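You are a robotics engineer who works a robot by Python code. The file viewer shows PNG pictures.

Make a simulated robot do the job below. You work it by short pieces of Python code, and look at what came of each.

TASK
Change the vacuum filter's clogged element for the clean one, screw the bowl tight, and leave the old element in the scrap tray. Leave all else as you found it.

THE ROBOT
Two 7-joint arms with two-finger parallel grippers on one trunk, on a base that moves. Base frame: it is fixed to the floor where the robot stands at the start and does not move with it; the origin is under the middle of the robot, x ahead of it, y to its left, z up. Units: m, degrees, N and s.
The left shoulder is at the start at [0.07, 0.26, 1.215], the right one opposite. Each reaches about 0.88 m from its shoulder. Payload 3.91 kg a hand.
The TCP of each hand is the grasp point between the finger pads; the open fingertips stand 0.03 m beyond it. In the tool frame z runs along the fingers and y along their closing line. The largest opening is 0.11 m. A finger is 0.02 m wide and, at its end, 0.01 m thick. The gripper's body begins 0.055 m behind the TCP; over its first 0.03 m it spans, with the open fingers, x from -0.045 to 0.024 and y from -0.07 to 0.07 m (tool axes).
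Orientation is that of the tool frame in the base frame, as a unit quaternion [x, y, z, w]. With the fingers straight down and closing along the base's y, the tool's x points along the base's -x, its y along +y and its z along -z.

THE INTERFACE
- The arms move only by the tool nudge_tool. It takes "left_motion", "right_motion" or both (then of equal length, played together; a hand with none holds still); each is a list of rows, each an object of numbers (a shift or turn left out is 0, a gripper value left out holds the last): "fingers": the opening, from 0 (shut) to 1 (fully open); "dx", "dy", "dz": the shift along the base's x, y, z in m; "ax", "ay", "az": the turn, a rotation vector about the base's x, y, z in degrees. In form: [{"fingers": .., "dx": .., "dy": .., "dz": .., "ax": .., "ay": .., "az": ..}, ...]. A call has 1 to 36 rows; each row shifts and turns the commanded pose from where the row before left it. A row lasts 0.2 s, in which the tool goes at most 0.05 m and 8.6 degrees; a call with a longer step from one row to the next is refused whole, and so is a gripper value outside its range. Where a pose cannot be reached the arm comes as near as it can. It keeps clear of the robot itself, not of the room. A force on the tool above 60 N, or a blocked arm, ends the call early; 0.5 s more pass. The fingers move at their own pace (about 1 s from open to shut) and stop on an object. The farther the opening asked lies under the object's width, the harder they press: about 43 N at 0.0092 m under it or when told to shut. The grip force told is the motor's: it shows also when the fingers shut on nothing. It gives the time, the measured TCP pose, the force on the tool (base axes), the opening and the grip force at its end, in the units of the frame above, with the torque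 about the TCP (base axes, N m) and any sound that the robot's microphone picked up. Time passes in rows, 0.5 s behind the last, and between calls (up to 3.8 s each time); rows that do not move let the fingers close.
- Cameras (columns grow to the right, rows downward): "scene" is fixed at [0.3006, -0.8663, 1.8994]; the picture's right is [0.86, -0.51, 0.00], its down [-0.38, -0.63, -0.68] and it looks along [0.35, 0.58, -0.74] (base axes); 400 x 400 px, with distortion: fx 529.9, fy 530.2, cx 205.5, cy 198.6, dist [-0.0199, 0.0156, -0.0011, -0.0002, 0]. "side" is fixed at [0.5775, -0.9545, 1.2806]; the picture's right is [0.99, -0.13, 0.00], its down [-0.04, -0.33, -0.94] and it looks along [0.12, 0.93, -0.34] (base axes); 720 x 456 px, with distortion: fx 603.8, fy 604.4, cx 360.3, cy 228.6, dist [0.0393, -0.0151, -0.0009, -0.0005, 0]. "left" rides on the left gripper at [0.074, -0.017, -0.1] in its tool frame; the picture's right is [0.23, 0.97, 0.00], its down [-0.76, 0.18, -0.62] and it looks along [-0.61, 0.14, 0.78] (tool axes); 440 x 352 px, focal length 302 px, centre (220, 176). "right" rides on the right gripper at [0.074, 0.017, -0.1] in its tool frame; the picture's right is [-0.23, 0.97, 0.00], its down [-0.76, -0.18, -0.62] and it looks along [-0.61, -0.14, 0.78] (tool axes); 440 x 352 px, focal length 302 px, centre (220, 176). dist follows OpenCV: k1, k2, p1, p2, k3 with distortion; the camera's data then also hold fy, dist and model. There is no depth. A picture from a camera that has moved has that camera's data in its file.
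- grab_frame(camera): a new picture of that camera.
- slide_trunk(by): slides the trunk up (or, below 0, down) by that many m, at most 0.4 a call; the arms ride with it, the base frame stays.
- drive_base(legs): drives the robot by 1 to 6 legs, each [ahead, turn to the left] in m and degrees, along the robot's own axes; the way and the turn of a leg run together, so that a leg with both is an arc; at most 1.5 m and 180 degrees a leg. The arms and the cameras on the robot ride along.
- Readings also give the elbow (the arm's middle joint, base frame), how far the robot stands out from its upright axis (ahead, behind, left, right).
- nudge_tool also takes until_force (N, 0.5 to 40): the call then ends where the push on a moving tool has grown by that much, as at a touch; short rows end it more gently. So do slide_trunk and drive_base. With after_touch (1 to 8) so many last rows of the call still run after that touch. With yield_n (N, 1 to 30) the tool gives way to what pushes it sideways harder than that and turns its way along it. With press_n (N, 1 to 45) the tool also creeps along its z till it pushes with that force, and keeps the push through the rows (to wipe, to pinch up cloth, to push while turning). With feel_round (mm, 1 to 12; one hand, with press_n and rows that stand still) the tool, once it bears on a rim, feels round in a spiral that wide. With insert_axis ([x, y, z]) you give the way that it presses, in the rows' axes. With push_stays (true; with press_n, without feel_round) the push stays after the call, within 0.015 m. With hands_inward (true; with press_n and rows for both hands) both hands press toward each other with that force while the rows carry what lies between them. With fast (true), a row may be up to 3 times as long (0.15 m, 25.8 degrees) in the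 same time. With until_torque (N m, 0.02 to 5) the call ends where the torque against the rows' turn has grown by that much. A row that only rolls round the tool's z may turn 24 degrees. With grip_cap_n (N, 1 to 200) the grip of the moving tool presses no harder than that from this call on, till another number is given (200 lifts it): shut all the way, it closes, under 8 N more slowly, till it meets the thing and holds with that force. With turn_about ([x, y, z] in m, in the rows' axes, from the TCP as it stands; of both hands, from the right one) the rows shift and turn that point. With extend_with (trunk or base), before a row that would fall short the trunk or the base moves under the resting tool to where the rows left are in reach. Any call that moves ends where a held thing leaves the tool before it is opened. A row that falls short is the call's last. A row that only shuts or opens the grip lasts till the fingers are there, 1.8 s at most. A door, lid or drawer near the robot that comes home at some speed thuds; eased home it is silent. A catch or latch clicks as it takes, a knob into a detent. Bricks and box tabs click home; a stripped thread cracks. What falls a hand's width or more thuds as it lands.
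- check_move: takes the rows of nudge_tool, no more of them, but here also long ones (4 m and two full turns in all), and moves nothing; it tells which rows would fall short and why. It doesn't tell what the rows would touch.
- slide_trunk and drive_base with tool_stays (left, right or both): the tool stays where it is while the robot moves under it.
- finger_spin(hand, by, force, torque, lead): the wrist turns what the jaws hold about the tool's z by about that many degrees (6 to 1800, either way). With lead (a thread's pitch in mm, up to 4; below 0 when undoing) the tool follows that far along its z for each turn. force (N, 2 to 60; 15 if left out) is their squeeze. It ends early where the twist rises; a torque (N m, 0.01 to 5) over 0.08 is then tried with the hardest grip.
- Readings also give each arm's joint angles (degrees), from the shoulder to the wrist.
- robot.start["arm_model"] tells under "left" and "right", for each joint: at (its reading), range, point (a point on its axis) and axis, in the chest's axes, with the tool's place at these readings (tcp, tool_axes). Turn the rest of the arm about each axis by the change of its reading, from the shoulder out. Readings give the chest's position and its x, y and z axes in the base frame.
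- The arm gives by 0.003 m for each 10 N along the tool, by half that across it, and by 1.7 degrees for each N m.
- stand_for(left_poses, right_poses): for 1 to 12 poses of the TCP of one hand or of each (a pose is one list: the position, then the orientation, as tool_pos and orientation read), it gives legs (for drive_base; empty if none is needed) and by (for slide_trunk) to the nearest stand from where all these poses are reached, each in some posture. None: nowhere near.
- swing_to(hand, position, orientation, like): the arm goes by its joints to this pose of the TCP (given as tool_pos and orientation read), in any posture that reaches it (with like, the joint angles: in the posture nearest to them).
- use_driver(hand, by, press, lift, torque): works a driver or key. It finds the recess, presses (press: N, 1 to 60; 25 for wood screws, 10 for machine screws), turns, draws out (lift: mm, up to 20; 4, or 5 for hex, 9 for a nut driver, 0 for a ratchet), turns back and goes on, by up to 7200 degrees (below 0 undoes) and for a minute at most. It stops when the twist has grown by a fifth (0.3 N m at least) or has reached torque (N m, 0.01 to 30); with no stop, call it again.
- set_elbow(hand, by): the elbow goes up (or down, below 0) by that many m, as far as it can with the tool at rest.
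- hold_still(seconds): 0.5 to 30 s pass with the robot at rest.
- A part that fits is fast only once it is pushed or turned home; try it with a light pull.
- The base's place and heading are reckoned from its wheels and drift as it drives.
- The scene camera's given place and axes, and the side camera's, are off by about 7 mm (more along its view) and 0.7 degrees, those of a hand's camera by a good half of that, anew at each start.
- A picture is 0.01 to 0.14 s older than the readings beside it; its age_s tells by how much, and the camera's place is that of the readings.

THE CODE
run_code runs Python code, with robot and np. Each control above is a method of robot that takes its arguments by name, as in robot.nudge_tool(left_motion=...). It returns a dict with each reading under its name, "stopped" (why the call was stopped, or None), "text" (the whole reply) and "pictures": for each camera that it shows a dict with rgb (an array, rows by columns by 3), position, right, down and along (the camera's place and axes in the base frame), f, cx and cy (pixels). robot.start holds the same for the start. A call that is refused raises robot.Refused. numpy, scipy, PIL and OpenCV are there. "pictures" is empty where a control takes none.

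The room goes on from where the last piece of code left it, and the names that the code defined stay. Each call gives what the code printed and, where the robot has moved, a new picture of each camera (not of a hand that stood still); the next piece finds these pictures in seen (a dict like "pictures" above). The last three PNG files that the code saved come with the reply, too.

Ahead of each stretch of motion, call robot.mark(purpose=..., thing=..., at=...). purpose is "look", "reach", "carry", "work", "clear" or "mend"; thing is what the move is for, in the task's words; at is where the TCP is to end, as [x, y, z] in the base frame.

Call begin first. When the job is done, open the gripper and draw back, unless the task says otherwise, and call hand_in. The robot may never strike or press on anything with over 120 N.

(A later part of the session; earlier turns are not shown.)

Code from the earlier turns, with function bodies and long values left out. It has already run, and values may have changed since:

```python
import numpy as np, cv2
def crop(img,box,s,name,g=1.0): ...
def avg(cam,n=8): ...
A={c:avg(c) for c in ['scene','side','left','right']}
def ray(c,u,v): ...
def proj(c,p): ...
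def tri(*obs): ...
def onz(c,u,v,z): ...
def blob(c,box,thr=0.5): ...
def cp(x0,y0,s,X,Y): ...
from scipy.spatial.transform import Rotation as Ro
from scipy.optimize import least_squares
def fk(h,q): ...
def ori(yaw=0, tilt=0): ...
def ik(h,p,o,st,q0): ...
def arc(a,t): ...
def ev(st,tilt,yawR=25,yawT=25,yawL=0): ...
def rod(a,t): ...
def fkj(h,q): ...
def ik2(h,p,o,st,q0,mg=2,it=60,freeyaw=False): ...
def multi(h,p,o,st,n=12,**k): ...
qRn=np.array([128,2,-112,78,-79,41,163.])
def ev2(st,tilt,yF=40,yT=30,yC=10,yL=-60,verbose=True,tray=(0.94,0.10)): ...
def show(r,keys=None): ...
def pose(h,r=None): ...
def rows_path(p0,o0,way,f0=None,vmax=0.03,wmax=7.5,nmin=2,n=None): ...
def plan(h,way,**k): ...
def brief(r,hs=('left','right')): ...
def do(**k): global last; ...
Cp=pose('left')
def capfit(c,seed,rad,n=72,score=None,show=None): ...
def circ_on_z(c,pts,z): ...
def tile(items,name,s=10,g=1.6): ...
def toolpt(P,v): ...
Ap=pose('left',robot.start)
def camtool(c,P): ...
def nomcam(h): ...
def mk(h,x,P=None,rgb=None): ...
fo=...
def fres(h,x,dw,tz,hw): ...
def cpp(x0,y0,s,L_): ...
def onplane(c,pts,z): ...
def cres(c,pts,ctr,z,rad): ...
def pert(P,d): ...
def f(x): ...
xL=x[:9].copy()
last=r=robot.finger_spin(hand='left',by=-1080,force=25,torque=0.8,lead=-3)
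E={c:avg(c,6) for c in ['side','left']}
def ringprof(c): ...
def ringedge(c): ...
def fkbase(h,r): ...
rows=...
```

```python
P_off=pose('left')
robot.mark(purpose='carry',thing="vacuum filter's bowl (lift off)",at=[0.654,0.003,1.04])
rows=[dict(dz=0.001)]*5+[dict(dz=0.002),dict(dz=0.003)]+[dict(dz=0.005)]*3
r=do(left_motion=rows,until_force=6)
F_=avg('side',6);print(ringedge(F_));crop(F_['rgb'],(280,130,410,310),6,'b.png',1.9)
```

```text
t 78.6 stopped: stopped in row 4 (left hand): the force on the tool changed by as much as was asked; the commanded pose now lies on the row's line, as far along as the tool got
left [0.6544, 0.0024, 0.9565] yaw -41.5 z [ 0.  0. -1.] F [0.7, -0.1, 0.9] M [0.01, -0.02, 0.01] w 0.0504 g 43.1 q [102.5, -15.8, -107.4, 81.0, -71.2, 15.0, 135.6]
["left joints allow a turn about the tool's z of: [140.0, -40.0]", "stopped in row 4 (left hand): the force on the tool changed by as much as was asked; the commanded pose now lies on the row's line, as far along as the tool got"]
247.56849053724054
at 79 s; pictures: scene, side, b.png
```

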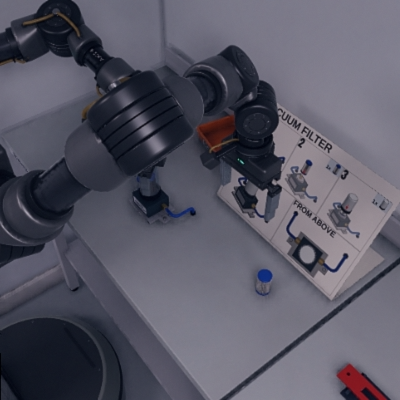

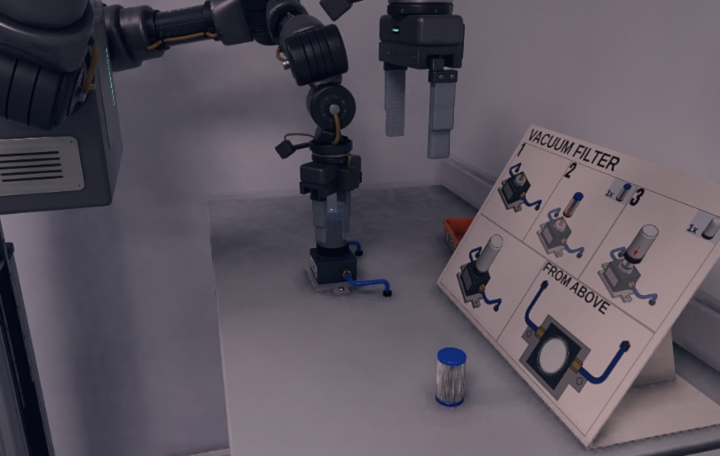

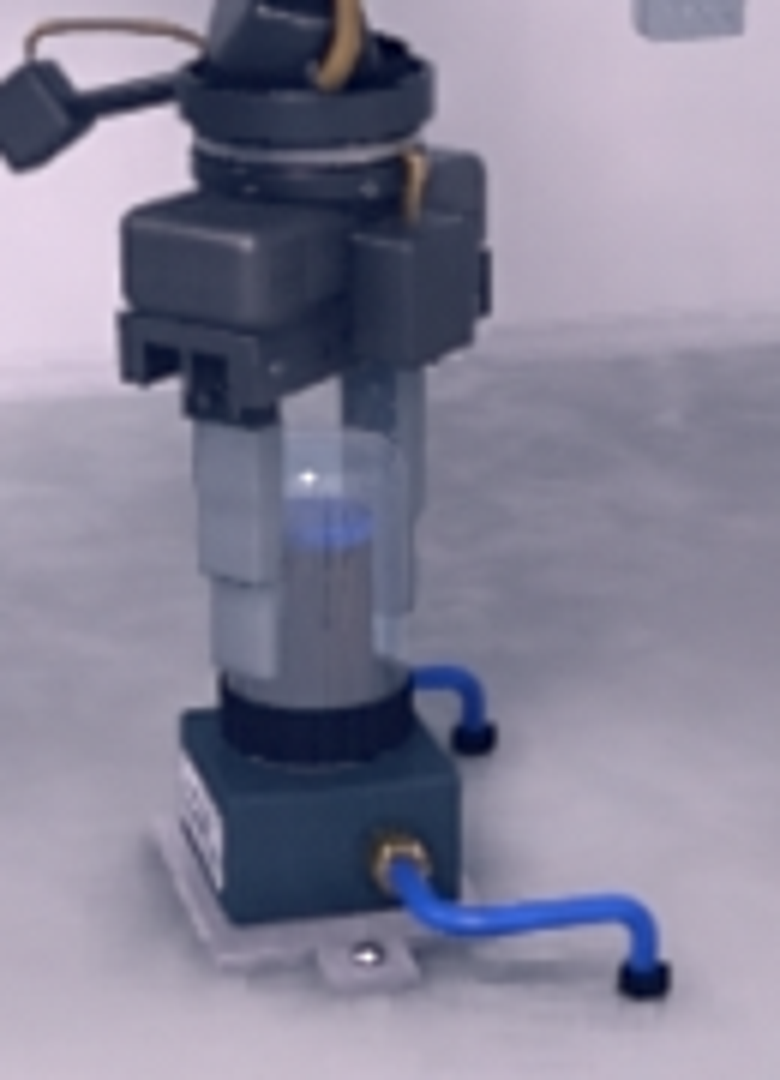

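```python
AXL=np.array([0.6538,0.0036])
def level(h):
    p,o=pose(h);z=o.apply([0,0,1]);a=np.degrees(np.cross(z,[0,0,-1.]));return dict(ax=float(a[0]),ay=float(a[1]))
def spin_rows(total,step,dz=0.0):
    n=int(np.ceil(abs(total)/step))+1;w=np.ones(n);w[0]=w[-1]=0.5;w/=w.sum()
    return [dict(az=float(total*k),dz=float(dz*k)) for k in w]
robot.mark(purpose='work',thing="vacuum filter's bowl (unscrew)",at=[0.654,0.0036,0.96])
turned=753;pulled=0.0
def undo_stroke(a=220,pull=0.0028):
    global turned,pulled
    rows=[dict(fingers=0.6)]
    back=spin_rows(-a,22);back[0]['dz']=-pulled
    fwd=spin_rows(a,20,a/360*0.0017)
    for k in (-4,-3,-2,-1): fwd[k]['dz']+=pull/4
    rows+=back+[dict(fingers=0.0)]+fwd+[dict(),dict(),dict()]
    r=do(left_motion=rows);turned+=a;pulled=pull
    print(turned,r['left_mean force'],ringedge(avg('side',4)))
    return r
r=undo_stroke()
F_=avg('side',6);crop(F_['rgb'],(280,130,410,310),6,'b.png',1.9)
```

```text
t 85.3 stopped: None
left [0.6539, 0.0038, 0.9579] yaw -41.3 z [-0.001 -0.002 -1.   ] F [-0.7, -2.2, -9.7] M [-0.01, -0.08, 0.01] w 0.0508 g 42.9 q [102.1, -15.5, -106.6, 81.1, -72.0, 14.4, 135.6]
["left joints allow a turn about the tool's z of: [140.0, -40.0]"]
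973 [0.12, -1.12, -8.39] 247.20131578947368
at 85 s; pictures: scene, side, b.png
```

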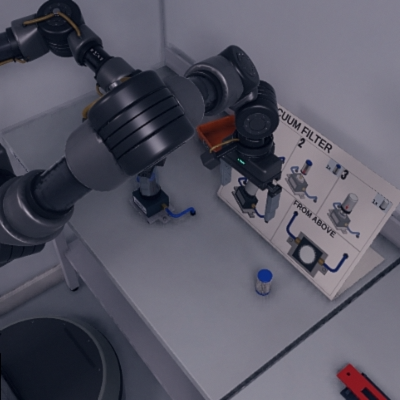

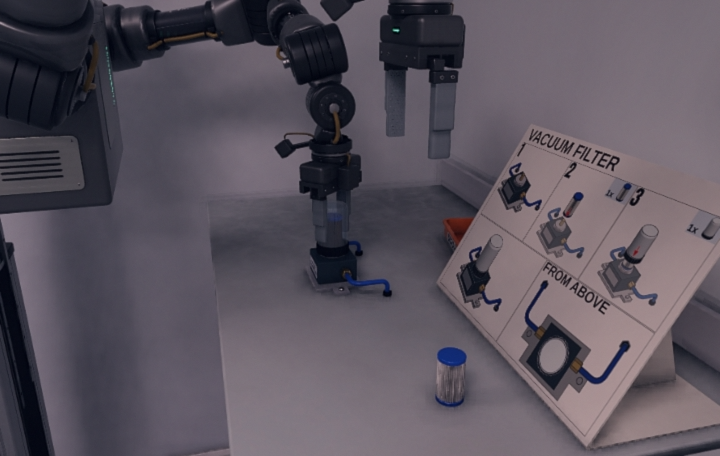

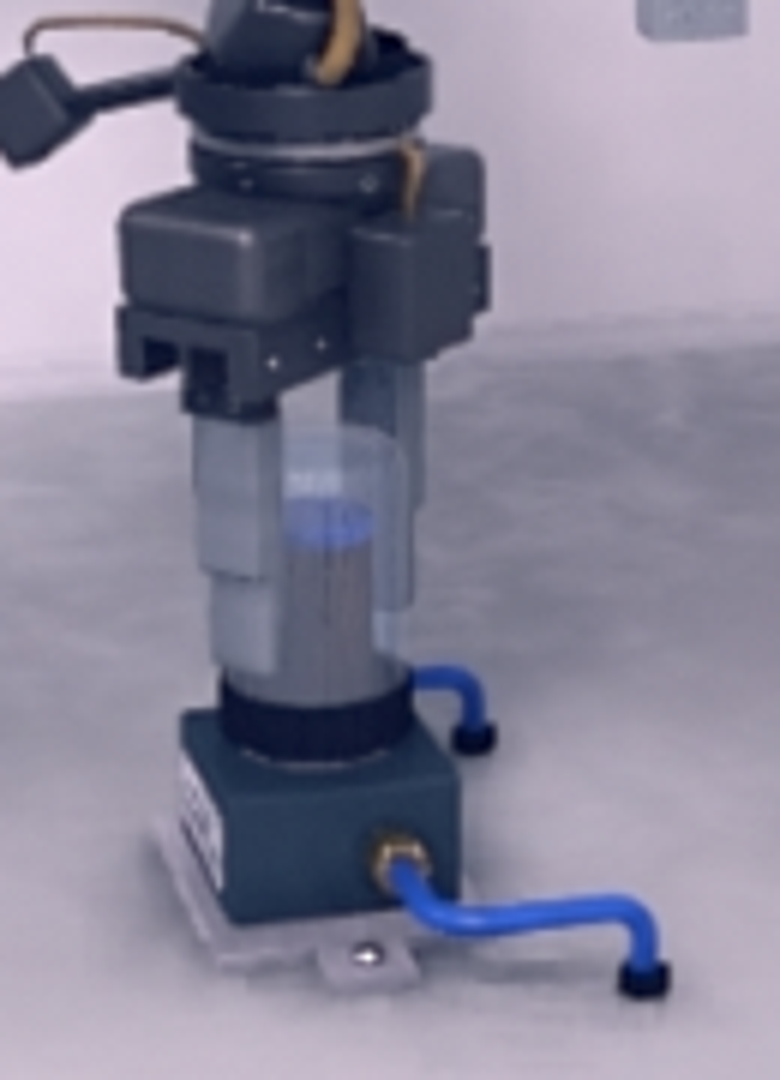

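```python
for i in range(3):
    r=undo_stroke(220,0.0022)
    if r['stopped'] or r['left_mean force'][2]>-3: break
F_=avg('side',6);crop(F_['rgb'],(280,130,410,310),6,'b.png',1.9)
```

```text
Traceback (most recent call last):
  File "code28", line 3, in <module>
    r=undo_stroke(220,0.0022)
  File "code27", line 17, in undo_stroke
    r=do(left_motion=rows);turned+=a;pulled=pull
  File "code12", line 39, in do
    last=robot.nudge_tool(**k);brief(last,[h for h in ('left','right') if h+'_motion' in k]);return last
Refused: row 2 steps farther than a row can; nothing moved
at 85 s; pictures: scene, side
```

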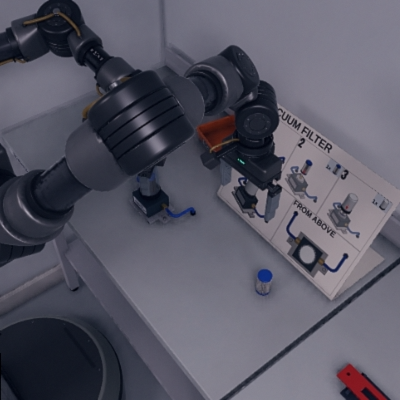

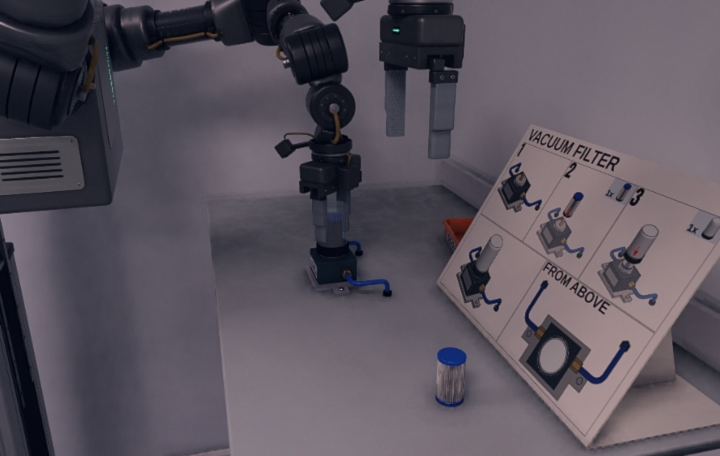

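```python
def undo_stroke(a=220,pull=0.0022):
    global turned,pulled
    rows=[dict(dz=-pulled),dict(fingers=0.6)]
    back=spin_rows(-a,22)
    fwd=spin_rows(a,20,a/360*0.0015)
    for k in (-4,-3,-2,-1): fwd[k]['dz']+=pull/4
    rows+=back+[dict(fingers=0.0)]+fwd+[dict(),dict()]
    r=do(left_motion=rows);turned+=a;pulled=pull
    print(turned,r.get('left_mean force'),ringedge(avg('side',4)))
    return r
for i in range(3):
    r=undo_stroke(220,0.0022)
    if r['stopped'] or r['left_mean force'][2]>-3: break
F_=avg('side',6);crop(F_['rgb'],(280,130,410,310),6,'b.png',1.9)
```

```text
t 92.0 stopped: None
left [0.6539, 0.0041, 0.9592] yaw -41.7 z [-0.005  0.004 -1.   ] F [-2.1, 1.1, -1.0] M [0.01, 0.09, 0.0] w 0.0492 g 43.1 q [103.3, -15.8, -107.3, 80.9, -71.4, 16.1, 135.3]
["left joints allow a turn about the tool's z of: [140.0, -40.0]"]
1193 [-1.6, 0.13, -0.85] 245.90068942875902
at 92 s; pictures: scene, side, b.png
```

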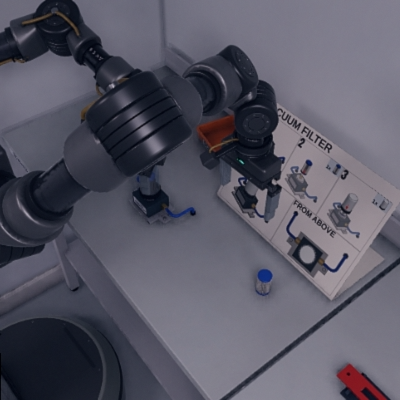

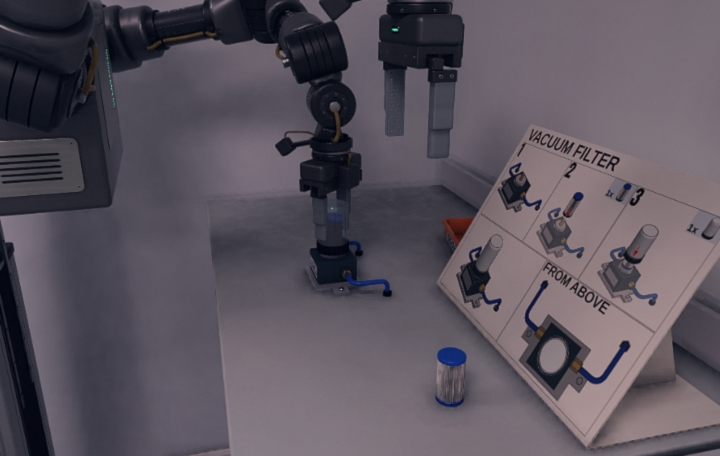

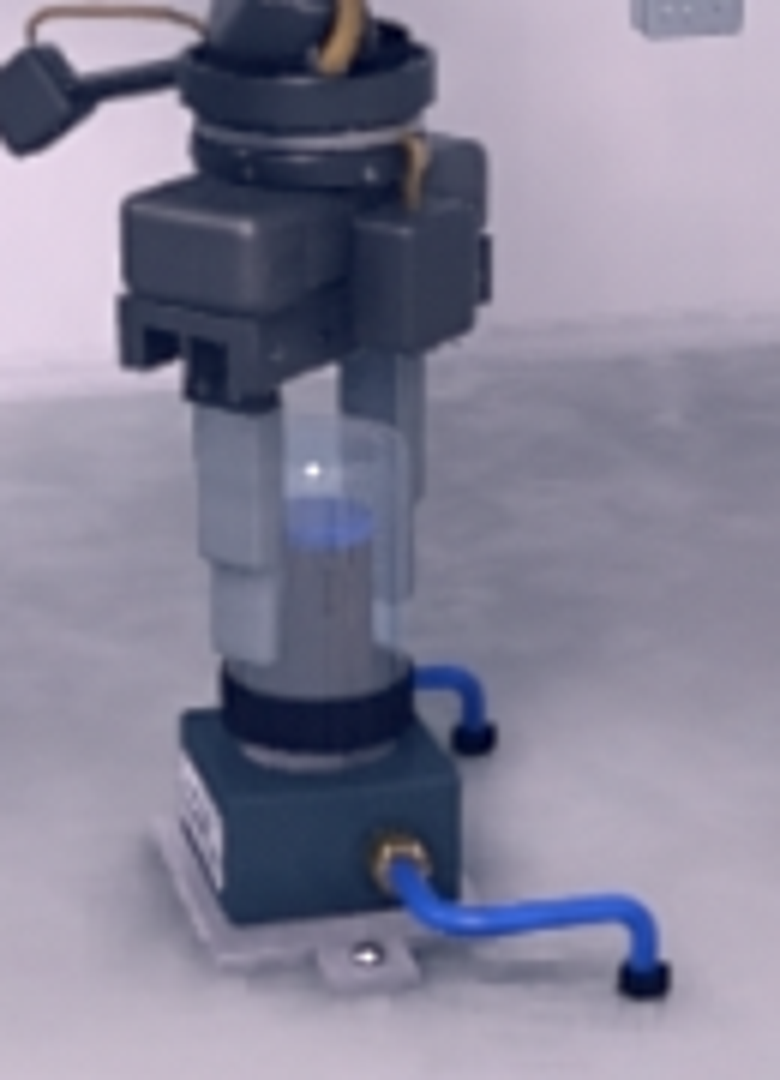

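```python
P_off=pose('left');G={c:avg(c,6) for c in ['side','left']}
robot.mark(purpose='carry',thing="vacuum filter's bowl (lift off and hold aside)",at=[0.62,0.22,1.06])
r=do(left_motion=[dict(dz=0.002),dict(dz=0.003),dict(dz=0.005),dict(dz=0.005)],until_force=7)
if not r['stopped']:
    p,o=pose('left')
    r=do(left_motion=plan('left',[([p[0],p[1],1.042],o,None),([0.648,0.04,1.06],o,None),([0.62,0.22,1.06],o,None)],vmax=0.022))
H={c:avg(c,6) for c in ['side','left','scene']}
crop(H['side']['rgb'],(290,190,410,310),8,'a.png',1.9)
crop(H['left']['rgb'],(80,20,340,260),4,'b.png',1.5)
```

```text
t 93.2 stopped: None
left [0.6544, 0.0036, 0.9753] yaw -41.8 z [-0.002  0.001 -1.   ] F [-0.6, 0.5, 0.1] M [0.03, 0.02, 0.0] w 0.0492 g 43.0 q [104.8, -15.6, -106.1, 81.0, -72.4, 17.3, 135.0]
["left joints allow a turn about the tool's z of: [140.0, -40.0]"]
t 96.9 stopped: None
left [0.6184, 0.221, 1.0605] yaw -41.8 z [-0.004  0.001 -1.   ] F [-0.3, -0.2, 0.5] M [0.0, -0.03, -0.08] w 0.0492 g 42.5 q [118.7, 17.3, -109.3, 113.4, -69.9, 21.2, 132.9]
["left joints allow a turn about the tool's z of: [310.0, -40.0]"]
at 97 s; pictures: scene, left, side, a.png, b.png
```

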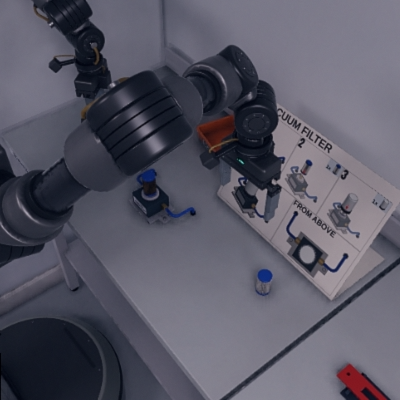

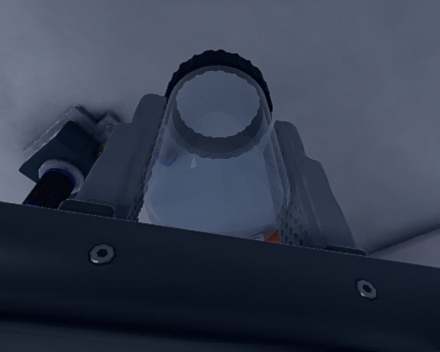

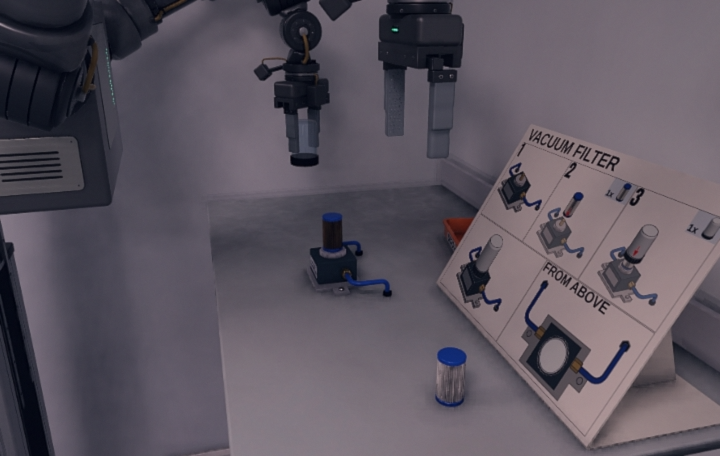

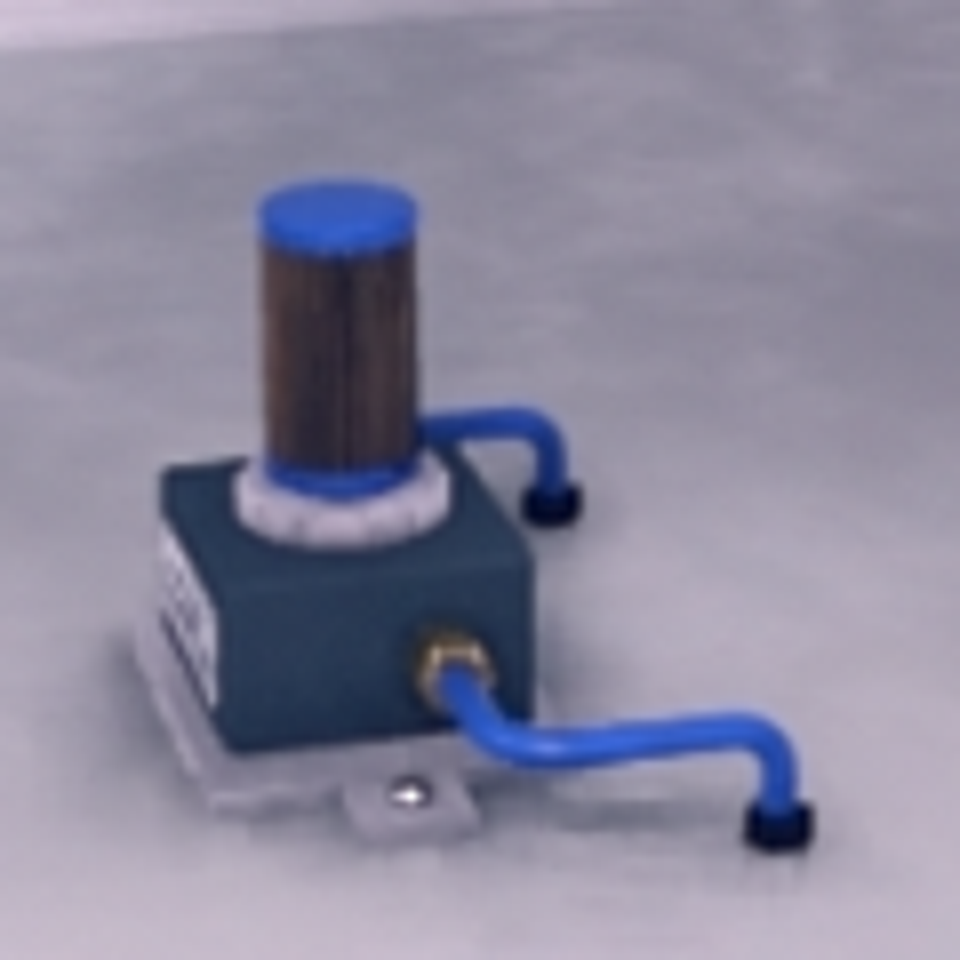

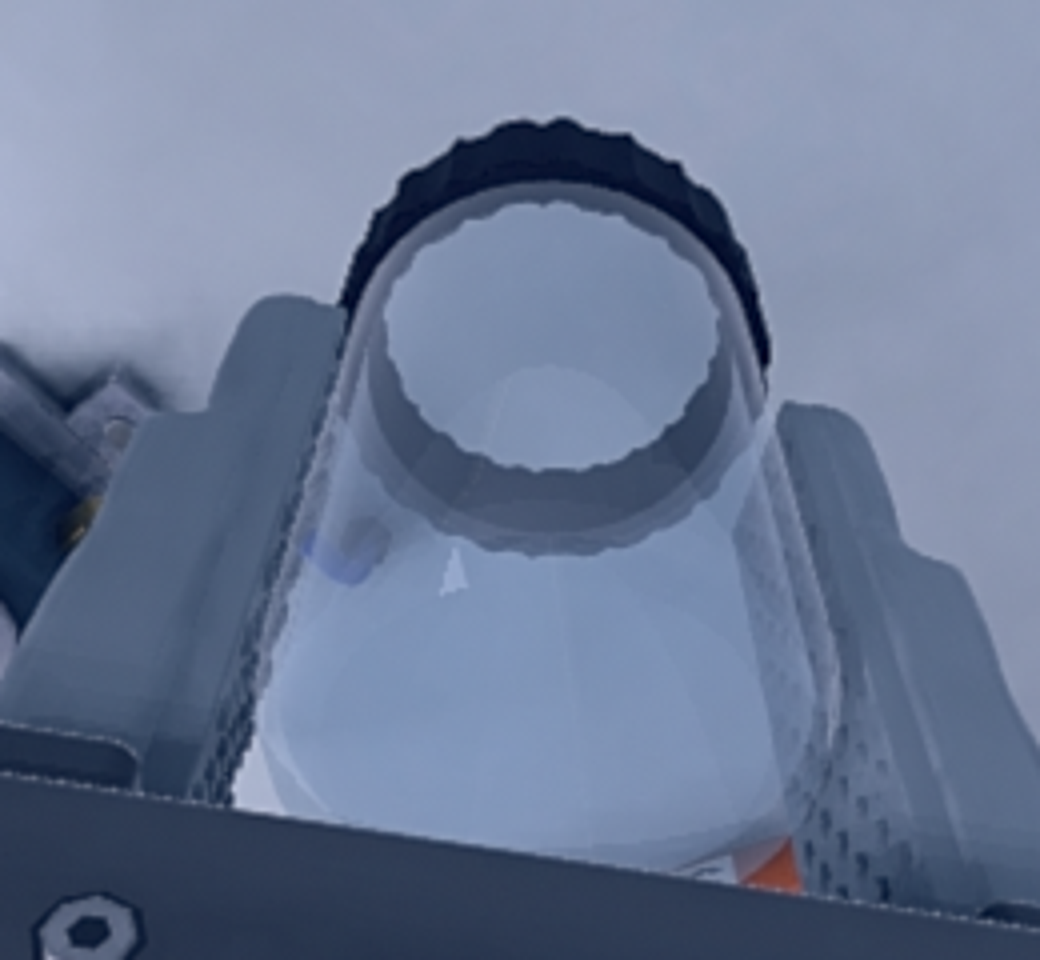

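```python
Bp_L=(np.array([0.7098,0.1748,1.1768]),Ro.from_quat([-0.09,0.996,0,-0.002]))
Bp_R=(np.array([0.7206,-0.3196,1.1769]),Ro.from_quat([-0.091,0.996,0,-0.002]))
cB=mk('left',xL,Bp_L);cA=mk('left',xL,Ap);cC=mk('left',xL,Cp)
print('tray label corner',tri((cB,*cp(40,80,5,553,250)),(cA,*cp(80,40,5,693,915))))
print('tray rim corner',tri((cB,*cp(40,80,5,688,335)),(cA,*cp(80,40,5,806,962))))
for z in (0.88,0.885):
    print(z,'inner rim',[onz(cB,*cp(40,80,5,*p),z).tolist() for p in [(290,175),(655,322),(548,588),(130,462)]])
print('floor',[onz(cB,*cp(40,80,5,*p),0.852).tolist() for p in [(170,402),(555,532)]])
print('board corner',tri((cC,*cp(120,10,5,693,882)),(cA,*cp(80,40,5,205,652))))
st=(0.183,0.0176,10.4,1.215)
for tilt,yF,yT in [(28,45,30),(30,48,30),(30,48,40),(33,50,35)]:
    print(tilt,yF,yT);ev2(st,tilt,yF=yF,yT=yT,tray=(0.945,0.10))
```

```text
tray label corner (array([0.896, 0.139, 0.878]), [0.0021, 0.0021])
tray rim corner (array([0.903, 0.185, 0.888]), [0.0017, 0.0017])
0.88 inner rim [[0.8996, 0.0645, 0.88], [0.9061, 0.1763, 0.88], [1.0282, 0.1747, 0.88], [1.0275, 0.0324, 0.88]]
0.885 inner rim [[0.8963, 0.0656, 0.885], [0.9028, 0.1759, 0.885], [1.0233, 0.1744, 0.885], [1.0226, 0.0339, 0.885]]
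floor [[1.0219, 0.0343, 0.852], [1.0271, 0.1717, 0.852]]
board corner (array([ 0.847, -0.06 ,  0.831]), [0.0019, 0.0019])
28 45 30
   bowlup [ 120.  -16. -111.   82.  -64.   33.  121.] err 0.0 elbow [0.536 0.21  1.385] wr [0.656 0.    1.25 ]
   bowl [ 108.  -19. -117.   82.  -59.   22.  122.] err 0.0 elbow [0.562 0.203 1.311] wr [0.656 0.    1.14 ]
   park [ 127.   25. -115.  123.  -65.   24.  116.] err 0.0 elbow [0.466 0.472 1.418] wr [0.58 0.27 1.27]
   oldup [102.  26. -95. 133. -74. -18. 162.] err 0.0 elbow [ 0.664 -0.299  1.287] wr [ 0.593 -0.063  1.188]
   old [ 92.  26. -99. 130. -71. -30. 156.] err 0.0 elbow [ 0.672 -0.296  1.221] wr [ 0.593 -0.063  1.113]
   trayup [  91.   -1. -100.   38.  -58.   -1.  112.] err 0.0 elbow [ 0.663 -0.119  1.215] wr [0.868 0.055 1.128]
   tray [  85.   -3. -103.   33.  -52.   -1.  109.] err 0.0 elbow [ 0.657 -0.107  1.173] wr [0.868 0.055 1.063]
   cleanup [ 96.  75. -92. 116. -71. -15. 130.] err 0.2 elbow [ 0.491 -0.553  1.228] wr [ 0.678 -0.369  1.168]
   clean [ 82.  73. -99. 111. -51. -24. 120.] err 0.0 elbow [ 0.495 -0.549  1.191] wr [ 0.678 -0.369  1.058]
30 48 30
   bowlup [ 120.  -16. -111.   82.  -64.   33.  121.] err 0.0 elbow [0.536 0.21  1.385] wr [0.656 0.    1.25 ]
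   bowl [ 108.  -19. -117.   82.  -59.   22.  122.] err 0.0 elbow [0.562 0.203 1.311] wr [0.656 0.    1.14 ]
   park [ 127.   25. -115.  123.  -65.   24.  116.] err 0.0 elbow [0.466 0.472 1.418] wr [0.58 0.27 1.27]
   oldup [ 105.   27. -100.  134.  -68.  -20.  157.] err 0.0 elbow [ 0.659 -0.309  1.3  ] wr [ 0.592 -0.071  1.185]
   old [  94.   27. -104.  131.  -64.  -32.  150.] err 0.0 elbow [ 0.669 -0.306  1.232] wr [ 0.592 -0.071  1.11 ]
   trayup [  92.    1. -104.   44.  -54.   -2.  116.] err 0.1 elbow [ 0.667 -0.133  1.22 ] wr [0.863 0.053 1.125]
   tray [  86.   -1. -106.   39.  -49.   -2.  114.] err 0.0 elbow [ 0.662 -0.122  1.177] wr [0.863 0.053 1.06 ]
   cleanup [101.  76. -99. 118. -67. -17. 129.] err 0.1 elbow [ 0.484 -0.556  1.234] wr [ 0.672 -0.37   1.165]
   clean [  86.   74. -106.  112.  -46.  -25.  120.] err 0.0 elbow [ 0.493 -0.551  1.198] wr [ 0.672 -0.37   1.055]
30 48 40
   bowlup [ 120.  -16. -111.   82.  -64.   33.  121.] err 0.0 elbow [0.536 0.21  1.385] wr [0.656 0.    1.25 ]
   bowl [ 108.  -19. -117.   82.  -59.   22.  122.] err 0.0 elbow [0.562 0.203 1.311] wr [0.656 0.    1.14 ]
   park [ 127.   25. -115.  123.  -65.   24.  116.] err 0.0 elbow [0.466 0.472 1.418] wr [0.58 0.27 1.27]
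   oldup [ 105.   27. -100.  134.  -68.  -20.  157.] err 0.0 elbow [ 0.659 -0.309  1.3  ] wr [ 0.592 -0.071  1.185]
   old [  94.   27. -104.  131.  -64.  -32.  150.] err 0.0 elbow [ 0.669 -0.306  1.232] wr [ 0.592 -0.071  1.11 ]
   trayup [  92.    2. -104.   44.  -52.    4.  106.] err 0.1 elbow [ 0.669 -0.142  1.218] wr [0.872 0.039 1.125]
   tray [  85.    0. -106.   38.  -47.    3.  104.] err 0.0 elbow [ 0.664 -0.131  1.176] wr [0.872 0.039 1.06 ]
   cleanup [100.  76. -98. 117. -68. -17. 129.] err 0.0 elbow [ 0.484 -0.556  1.232] wr [ 0.672 -0.37   1.165]
   clean [  85.   74. -104.  112.  -47.  -25.  120.] err 0.0 elbow [ 0.492 -0.552  1.196] wr [ 0.672 -0.37   1.055]
33 50 35
   bowlup [ 120.  -16. -111.   82.  -64.   33.  121.] err 0.0 elbow [0.536 0.21  1.385] wr [0.656 0.    1.25 ]
   bowl [ 108.  -19. -117.   82.  -59.   22.  122.] err 0.0 elbow [0.562 0.203 1.311] wr [0.656 0.    1.14 ]
   park [ 127.   25. -115.  123.  -65.   24.  116.] err 0.0 elbow [0.466 0.472 1.418] wr [0.58 0.27 1.27]
   oldup [ 104.   29. -100.  135.  -66.  -24.  154.] err 0.1 elbow [ 0.658 -0.321  1.292] wr [ 0.589 -0.079  1.179]
   old [  92.   29. -103.  132.  -61.  -35.  145.] err 0.0 elbow [ 0.666 -0.321  1.222] wr [ 0.589 -0.079  1.104]
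   trayup [  91.    5. -102.   50.  -51.   -4.  112.] err 0.0 elbow [ 0.672 -0.157  1.214] wr [0.86  0.041 1.119]
   tray [  85.    3. -104.   45.  -45.   -5.  109.] err 0.2 elbow [ 0.668 -0.147  1.172] wr [0.86  0.041 1.054]
   cleanup [ 99.  77. -98. 119. -65. -20. 128.] err 0.0 elbow [ 0.475 -0.561  1.229] wr [ 0.664 -0.372  1.159]
   clean [  84.   75. -105.  114.  -42.  -28.  118.] err 0.0 elbow [ 0.484 -0.556  1.194] wr [ 0.664 -0.372  1.049]
at 97 s; pictures: none, as the robot has not moved
```

```python
OF=ori(48,28)
tgt=np.array([0.645,-0.04,1.065])
qT,e,ps=ik2('right',tgt,OF,st,qRn,mg=6);print(qT.round(0),e)
q0=np.array(last['right_joint angles'],float)
Rb=rod(np.array([0,0,1.]),np.radians(st[2]));c0=np.array([st[0],st[1],st[3]])
for s_ in np.linspace(0,1,11):
    t,Rm,ps,J=fkj('right',q0+(qT-q0)*s_)
    print(round(s_,1),'tcp',Rb@t+c0,'z',Rb@Rm[:,2],'elbow',Rb@ps[3]+c0,'wrist',Rb@ps[5]+c0)
```

```text
[ 140.   20. -141.  138.  -27.  -12.  155.] 0.7289635384751115
0.0 tcp [ 0.718 -0.32   1.176] z [-0.001  0.001 -1.   ] elbow [ 0.481 -0.406  1.495] wrist [ 0.718 -0.32   1.366]
0.1 tcp [ 0.691 -0.41   1.169] z [ 0.141  0.128 -0.982] elbow [ 0.406 -0.49   1.465] wrist [ 0.664 -0.434  1.355]
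0.2 tcp [ 0.668 -0.444  1.122] z [ 0.245  0.286 -0.926] elbow [ 0.356 -0.553  1.399] wrist [ 0.621 -0.499  1.298]
0.3 tcp [ 0.666 -0.418  1.063] z [ 0.301  0.46  -0.835] elbow [ 0.346 -0.589  1.315] wrist [ 0.609 -0.505  1.222]
0.4 tcp [ 0.68  -0.341  1.023] z [ 0.297  0.622 -0.724] elbow [ 0.376 -0.596  1.237] wrist [ 0.624 -0.459  1.16 ]
0.5 tcp [ 0.692 -0.235  1.013] z [ 0.232  0.743 -0.627] elbow [ 0.438 -0.577  1.188] wrist [ 0.648 -0.377  1.132]
0.6 tcp [ 0.685 -0.129  1.025] z [ 0.127  0.801 -0.584] elbow [ 0.513 -0.537  1.18 ] wrist [ 0.661 -0.282  1.137]
0.7 tcp [ 0.66  -0.047  1.042] z [ 0.035  0.785 -0.618] elbow [ 0.579 -0.481  1.218] wrist [ 0.653 -0.196  1.16 ]
0.8 tcp [ 0.632 -0.003  1.049] z [ 0.014  0.696 -0.718] elbow [ 0.617 -0.417  1.291] wrist [ 0.63  -0.135  1.185]
0.9 tcp [ 0.624 -0.002  1.049] z [ 0.106  0.545 -0.832] elbow [ 0.614 -0.352  1.384] wrist [ 0.604 -0.106  1.207]
1.0 tcp [ 0.646 -0.04   1.065] z [ 0.313  0.349 -0.883] elbow [ 0.567 -0.289  1.476] wrist [ 0.586 -0.106  1.233]
at 97 s; pictures: none, as the robot has not moved
```

```python
robot.mark(purpose='reach',thing='clogged element',at=[0.6538,0.0038,0.945])
tgt=np.array([0.645,-0.025,1.05])
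qT,e,ps=ik2('right',tgt,OF,st,np.array([108,25,-100,134,-70,-16,160.]),mg=3);print(qT.round(0),e)
last=r=robot.swing_to(hand='right',position=tgt.tolist(),orientation=OF.as_quat().tolist(),like=qT.tolist())
brief(r)
I={c:avg(c,6) for c in ['side','right']};Ip=pose('right')
crop(I['right']['rgb'],(80,0,360,240),4,'a.png',1.5)
```

```text
[110.  31. -98. 138. -69. -13. 160.] 0.012264285207671012
t 101.9 stopped: None
left [0.6186, 0.2207, 1.0603] yaw -41.8 z [-0.004  0.001 -1.   ] F [0.0, 0.2, 0.0] M [-0.02, -0.02, 0.01] w 0.0492 g 42.9 q [118.9, 17.2, -109.7, 113.5, -69.3, 21.1, 133.0]
right [0.6446, -0.0249, 1.0496] yaw 48.0 z [ 0.314  0.348 -0.883] F [-0.2, -0.1, -0.5] M [0.03, -0.01, 0.0] w 0.11 g 0.1 q [108.1, 30.6, -95.9, 137.8, -71.1, -13.4, 159.7]
[]
at 102 s; pictures: scene, right, side, a.png
```

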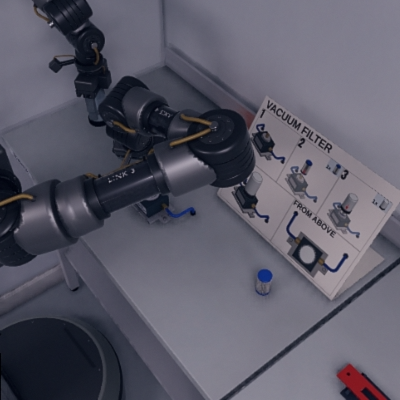

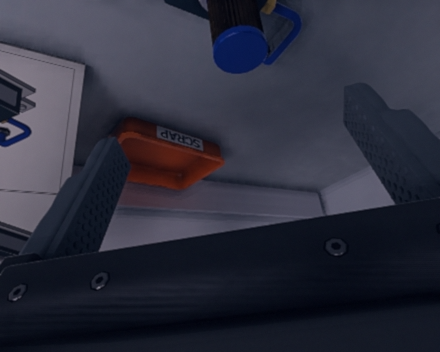

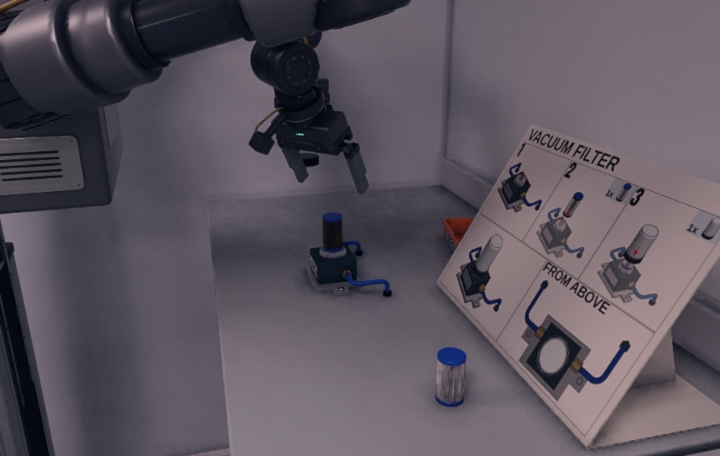

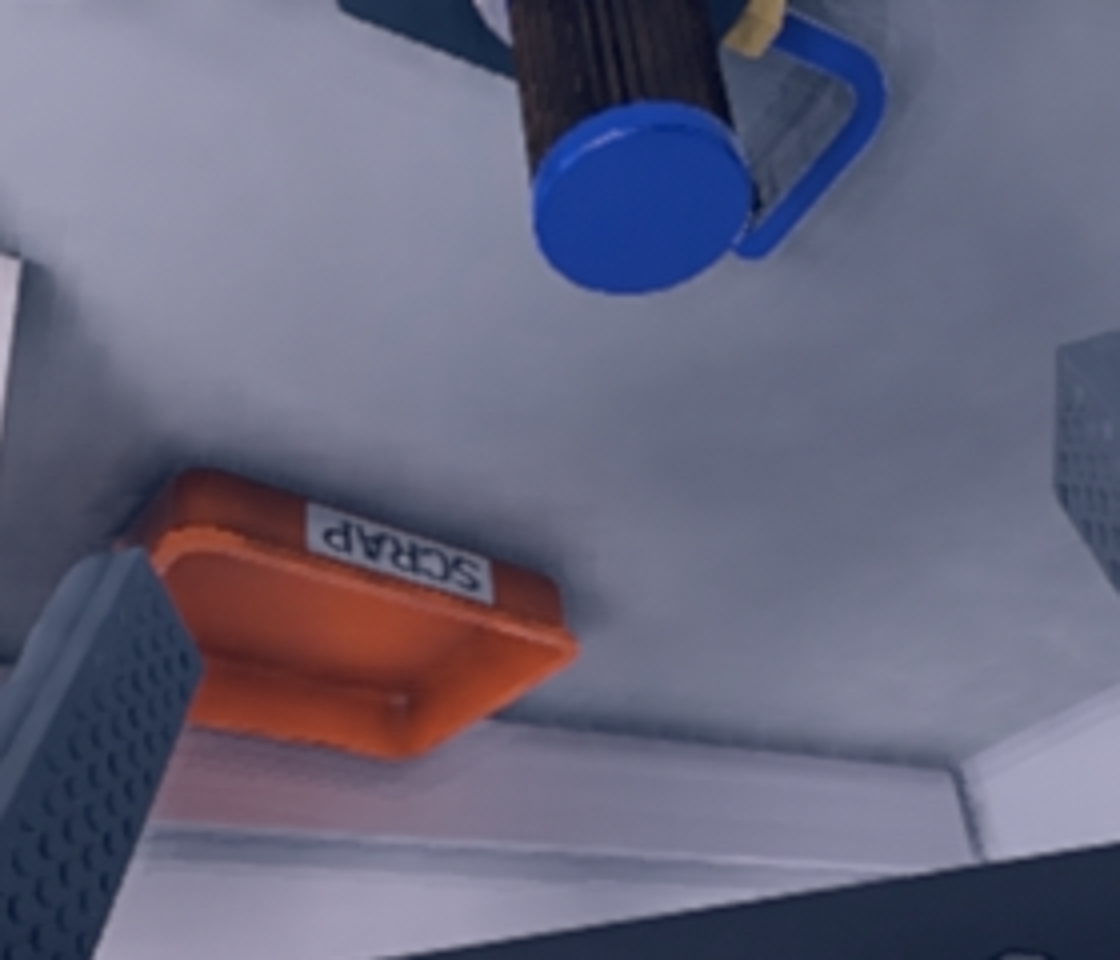

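```python
tile([(I['right']['rgb'],(85,125,135,195)),(A['right']['rgb'],(330,70,380,140))],'a.png')
eI=capfit(I['right'],(240,49),25)
cI=mk('right',np.zeros(6),Ip)
print(circ_on_z(cI,eI[6:32],0.965),circ_on_z(cI,eI,0.963))
print([proj(mk('right',np.zeros(6)),np.array([sx*0.01,sy*0.056,0.029]))[0].round(1)+0.5 for sy in (-1,1) for sx in (1,-1)])
```

```text
(array([0.649, 0.005, 0.016]), np.float64(0.0009678102812811706)) (array([0.649, 0.005, 0.018]), np.float64(0.0015308746551391998))
[array([106.2, 138.6]), array([123.2, 169.8]), array([338.4,  89.1]), array([338.1, 127.8])]
at 102 s; pictures: a.png
```

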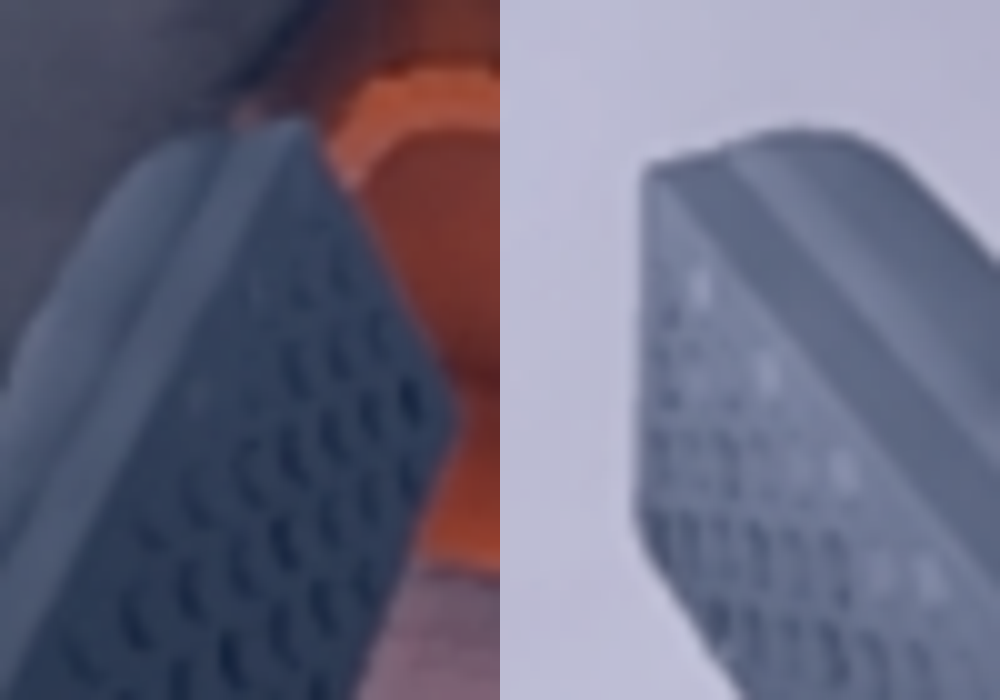

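```python
fo['right']=[(0.11,[(115.6,136.6),(131.3,166.8),(344.2,86.3),(343.4,123.0)])]
def f(x): return np.r_[fres('right',x[:6],0.0018+x[6],0.029+x[7],0.0099)/0.4,x[:3]/0.003,x[3:6]/np.radians(0.35),x[6]/0.0007,x[7]/0.001]
s=least_squares(f,np.zeros(8),x_scale=1e-3);xR=s.x;print(xR[:3]*1000,np.degrees(xR[3:6]),xR[6:]*1000,s.fun[:8]*0.4)
eItop=cpp(80,0,4,[(534,215),(545,255),(580,285),(628,295),(680,283),(725,252),(750,205)])
eIlow=cpp(80,0,4,[(555,145),(600,111),(655,100),(700,112)])
cI=mk('right',xR,Ip)
for z in (0.962,0.965,0.968):
    q=np.r_[onplane(cI,eItop,z),onplane(cI,eIlow,z-0.004)]
    s=least_squares(lambda x:np.linalg.norm(q-x[:2],axis=1)-x[2],[0.654,0.004,0.016]);print(z,s.x.round(4).tolist(),s.fun.std())
```

```text
[ 1.358 -3.413 -2.969] [ 0.118  0.06  -0.402] [0.494 0.33 ] [-0.18  -0.177  0.231  0.016 -0.122 -0.425  0.068  0.633]
0.962 [0.6539, 0.005, 0.017] 0.00023187075337618656
0.965 [0.6519, 0.0028, 0.0166] 0.00021932520263205518
0.968 [0.6499, 0.0006, 0.0162] 0.0002073572682614741
at 102 s; pictures: none, as the robot has not moved
```

```python
r=do(right_motion=plan('right',[([0.6536,0.004,0.944],OF,0.5)],vmax=0.02))
J_={c:avg(c,6) for c in ['side','right']};Jp=pose('right')
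crop(J_['right']['rgb'],(100,0,340,240),4,'a.png',1.8)
crop(J_['side']['rgb'],(270,160,410,310),6,'b.png',1.9)
```

```text
t 104.0 stopped: None
right [0.6551, 0.0039, 0.945] yaw 48.0 z [ 0.313  0.347 -0.884] F [0.1, 0.0, -0.1] M [0.01, 0.01, 0.01] w 0.055 g 0.1 q [92.9, 25.7, -101.7, 129.1, -67.1, -29.4, 151.1]
["right joints allow a turn about the tool's z of: [20.0, -320.0]"]
at 104 s; pictures: scene, right, side, a.png, b.png
```

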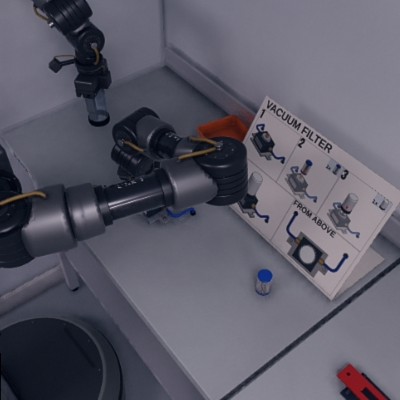

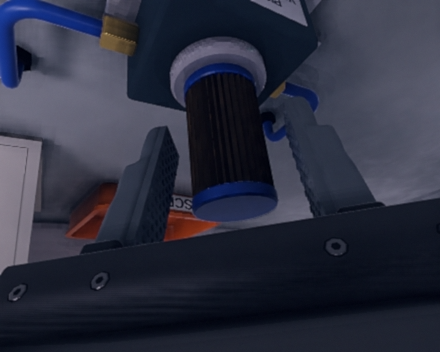

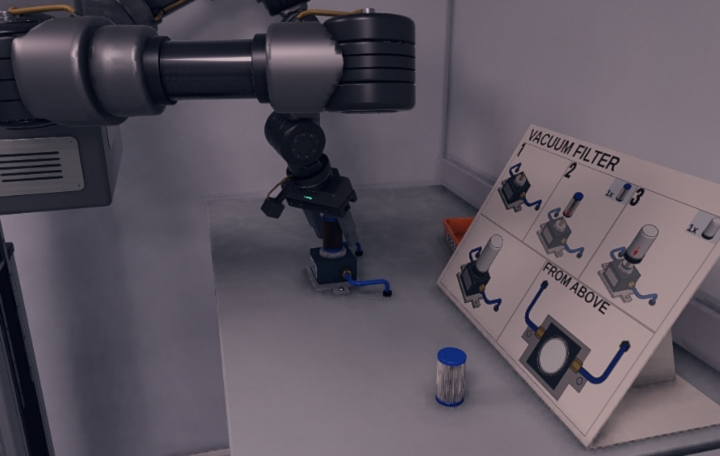

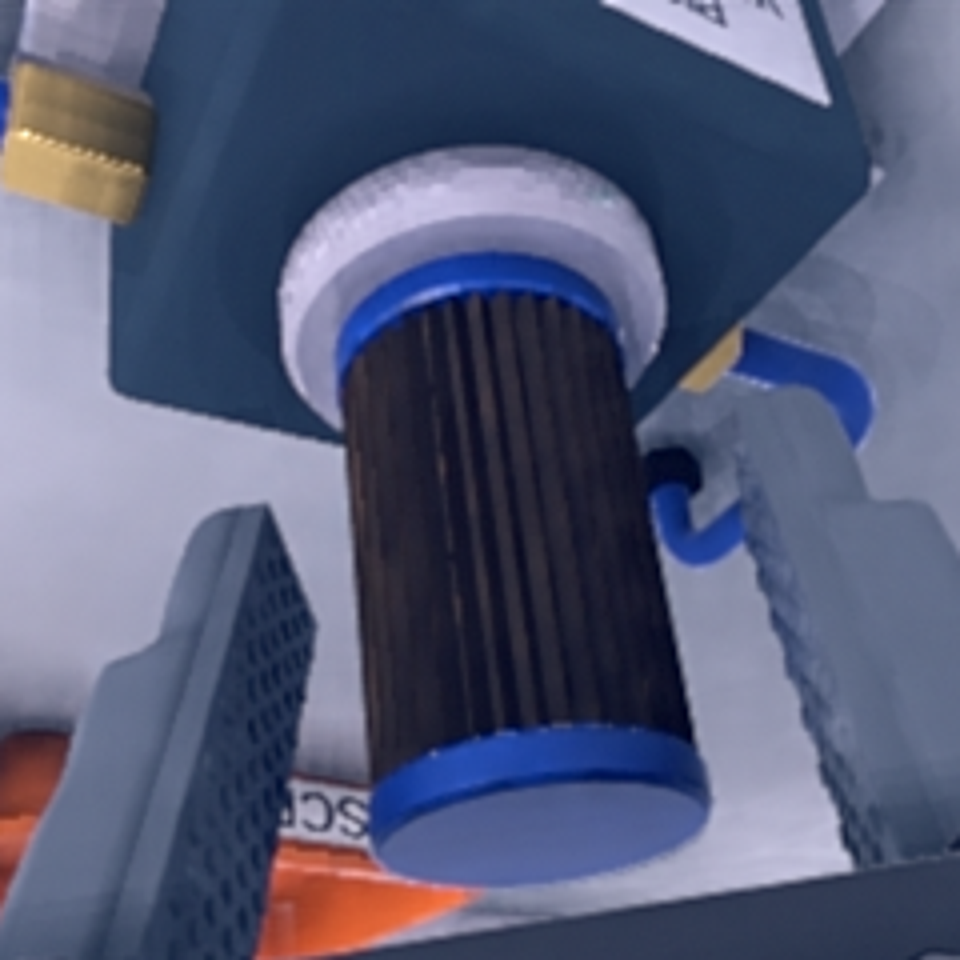

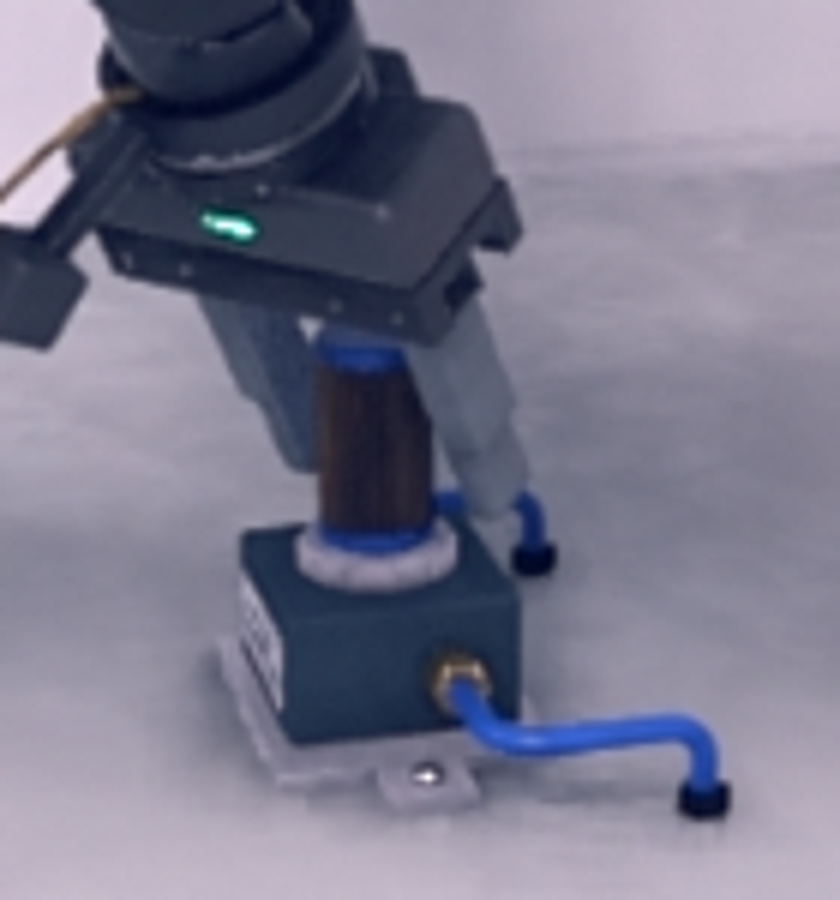

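```python
fo['right'].append((0.055,[(167.0,125.8),(179.0,156.3),(283.8,99.5),(286.0,134.5)]))
eJtop=cpp(100,0,4,[(372,848),(395,869),(440,882),(500,885),(560,881),(620,866),(670,843),(702,818),(400,826),(470,796),(560,781),(640,781)])
eJbot=cpp(100,0,4,[(345,325),(375,292),(420,265),(490,252),(550,262),(595,288),(615,315)])
eJneck=cpp(100,0,4,[(305,310),(340,267),(400,229),(480,214),(550,222),(600,250),(635,295)])
eJneckb=cpp(100,0,4,[(300,232),(350,184),(410,156),(490,146),(560,158),(620,193),(650,235)])
def f(x):
    cam=x[:6];ctr=x[8:10]+[0.654,0.004];zt_=0.963+x[10];rc=0.0165+x[11];zb=0.908+x[12];rn=0.022+x[13];zk=0.9+x[14]
    cI=mk('right',cam,pert(Ip,x[16:22]));cJ=mk('right',cam,pert(Jp,x[22:28]))
    fr=fres('right',cam,0.0018+x[6],0.029+x[7],0.0099)/np.r_[np.ones(12)*0.4,np.ones(4)*2]
    return np.r_[fr,x[:3]/0.003,x[3:6]/np.radians(0.35),x[6]/0.0007,x[7]/0.001,
      cres(cI,eItop,ctr,zt_,rc)/3e-4,cres(cI,eIlow,ctr,zt_-0.004-x[15],rc)/3e-4,cres(cJ,eJtop,ctr,zt_,rc)/5e-4,cres(cJ,eJbot,ctr,zb,rc)/3e-4,
      cres(cJ,eJneck,ctr,zb,rn)/4e-4,cres(cJ,eJneckb,ctr,zk,rn)/4e-4,x[15]/0.001,
      x[16:19]/6e-4,x[19:22]/0.002,x[22:25]/6e-4,x[25:28]/0.002]
s=least_squares(f,np.zeros(28),x_scale=1e-3);x=s.x;xR=x[:8].copy()
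sd=np.sqrt(np.diag(np.linalg.inv(s.jac.T@s.jac)))
print('cam',x[:3]*1000,np.degrees(x[3:6]),x[6:8]*1000)
ctrR=x[8:10]+[0.654,0.004]
print('axis',ctrR.round(4).tolist(),sd[8:10]*1000,'ztop',0.963+x[10],'rc',0.0165+x[11],'zb',0.908+x[12],'rn',0.022+x[13],'zk',0.9+x[14])
Jp2=pert(Jp,x[22:28]);print('pose pert',x[22:25]*1000,'rms',np.sqrt(np.mean(s.fun**2)))
print('elem in tool',Jp2[1].inv().apply(np.r_[ctrR,Jp2[0][2]]-Jp2[0])*1000)
ZT,RC,ZB=0.963+x[10],0.0165+x[11],0.908+x[12]
```

```text
cam [ 2.275 -2.395 -2.803] [ 0.511  0.315 -0.353] [0.771 0.312]
axis [0.6522, 0.002] [1.184 1.162] ztop 0.9659399788832296 rc 0.01616077141674059 zb 0.9071133767009643 rn 0.021099703919480333 zk 0.8971142650629307
pose pert [-0.353  0.22   0.253] rms 0.9990234021547254
elem in tool [ 2.878  0.5   -1.525]
at 104 s; pictures: none, as the robot has not moved
```

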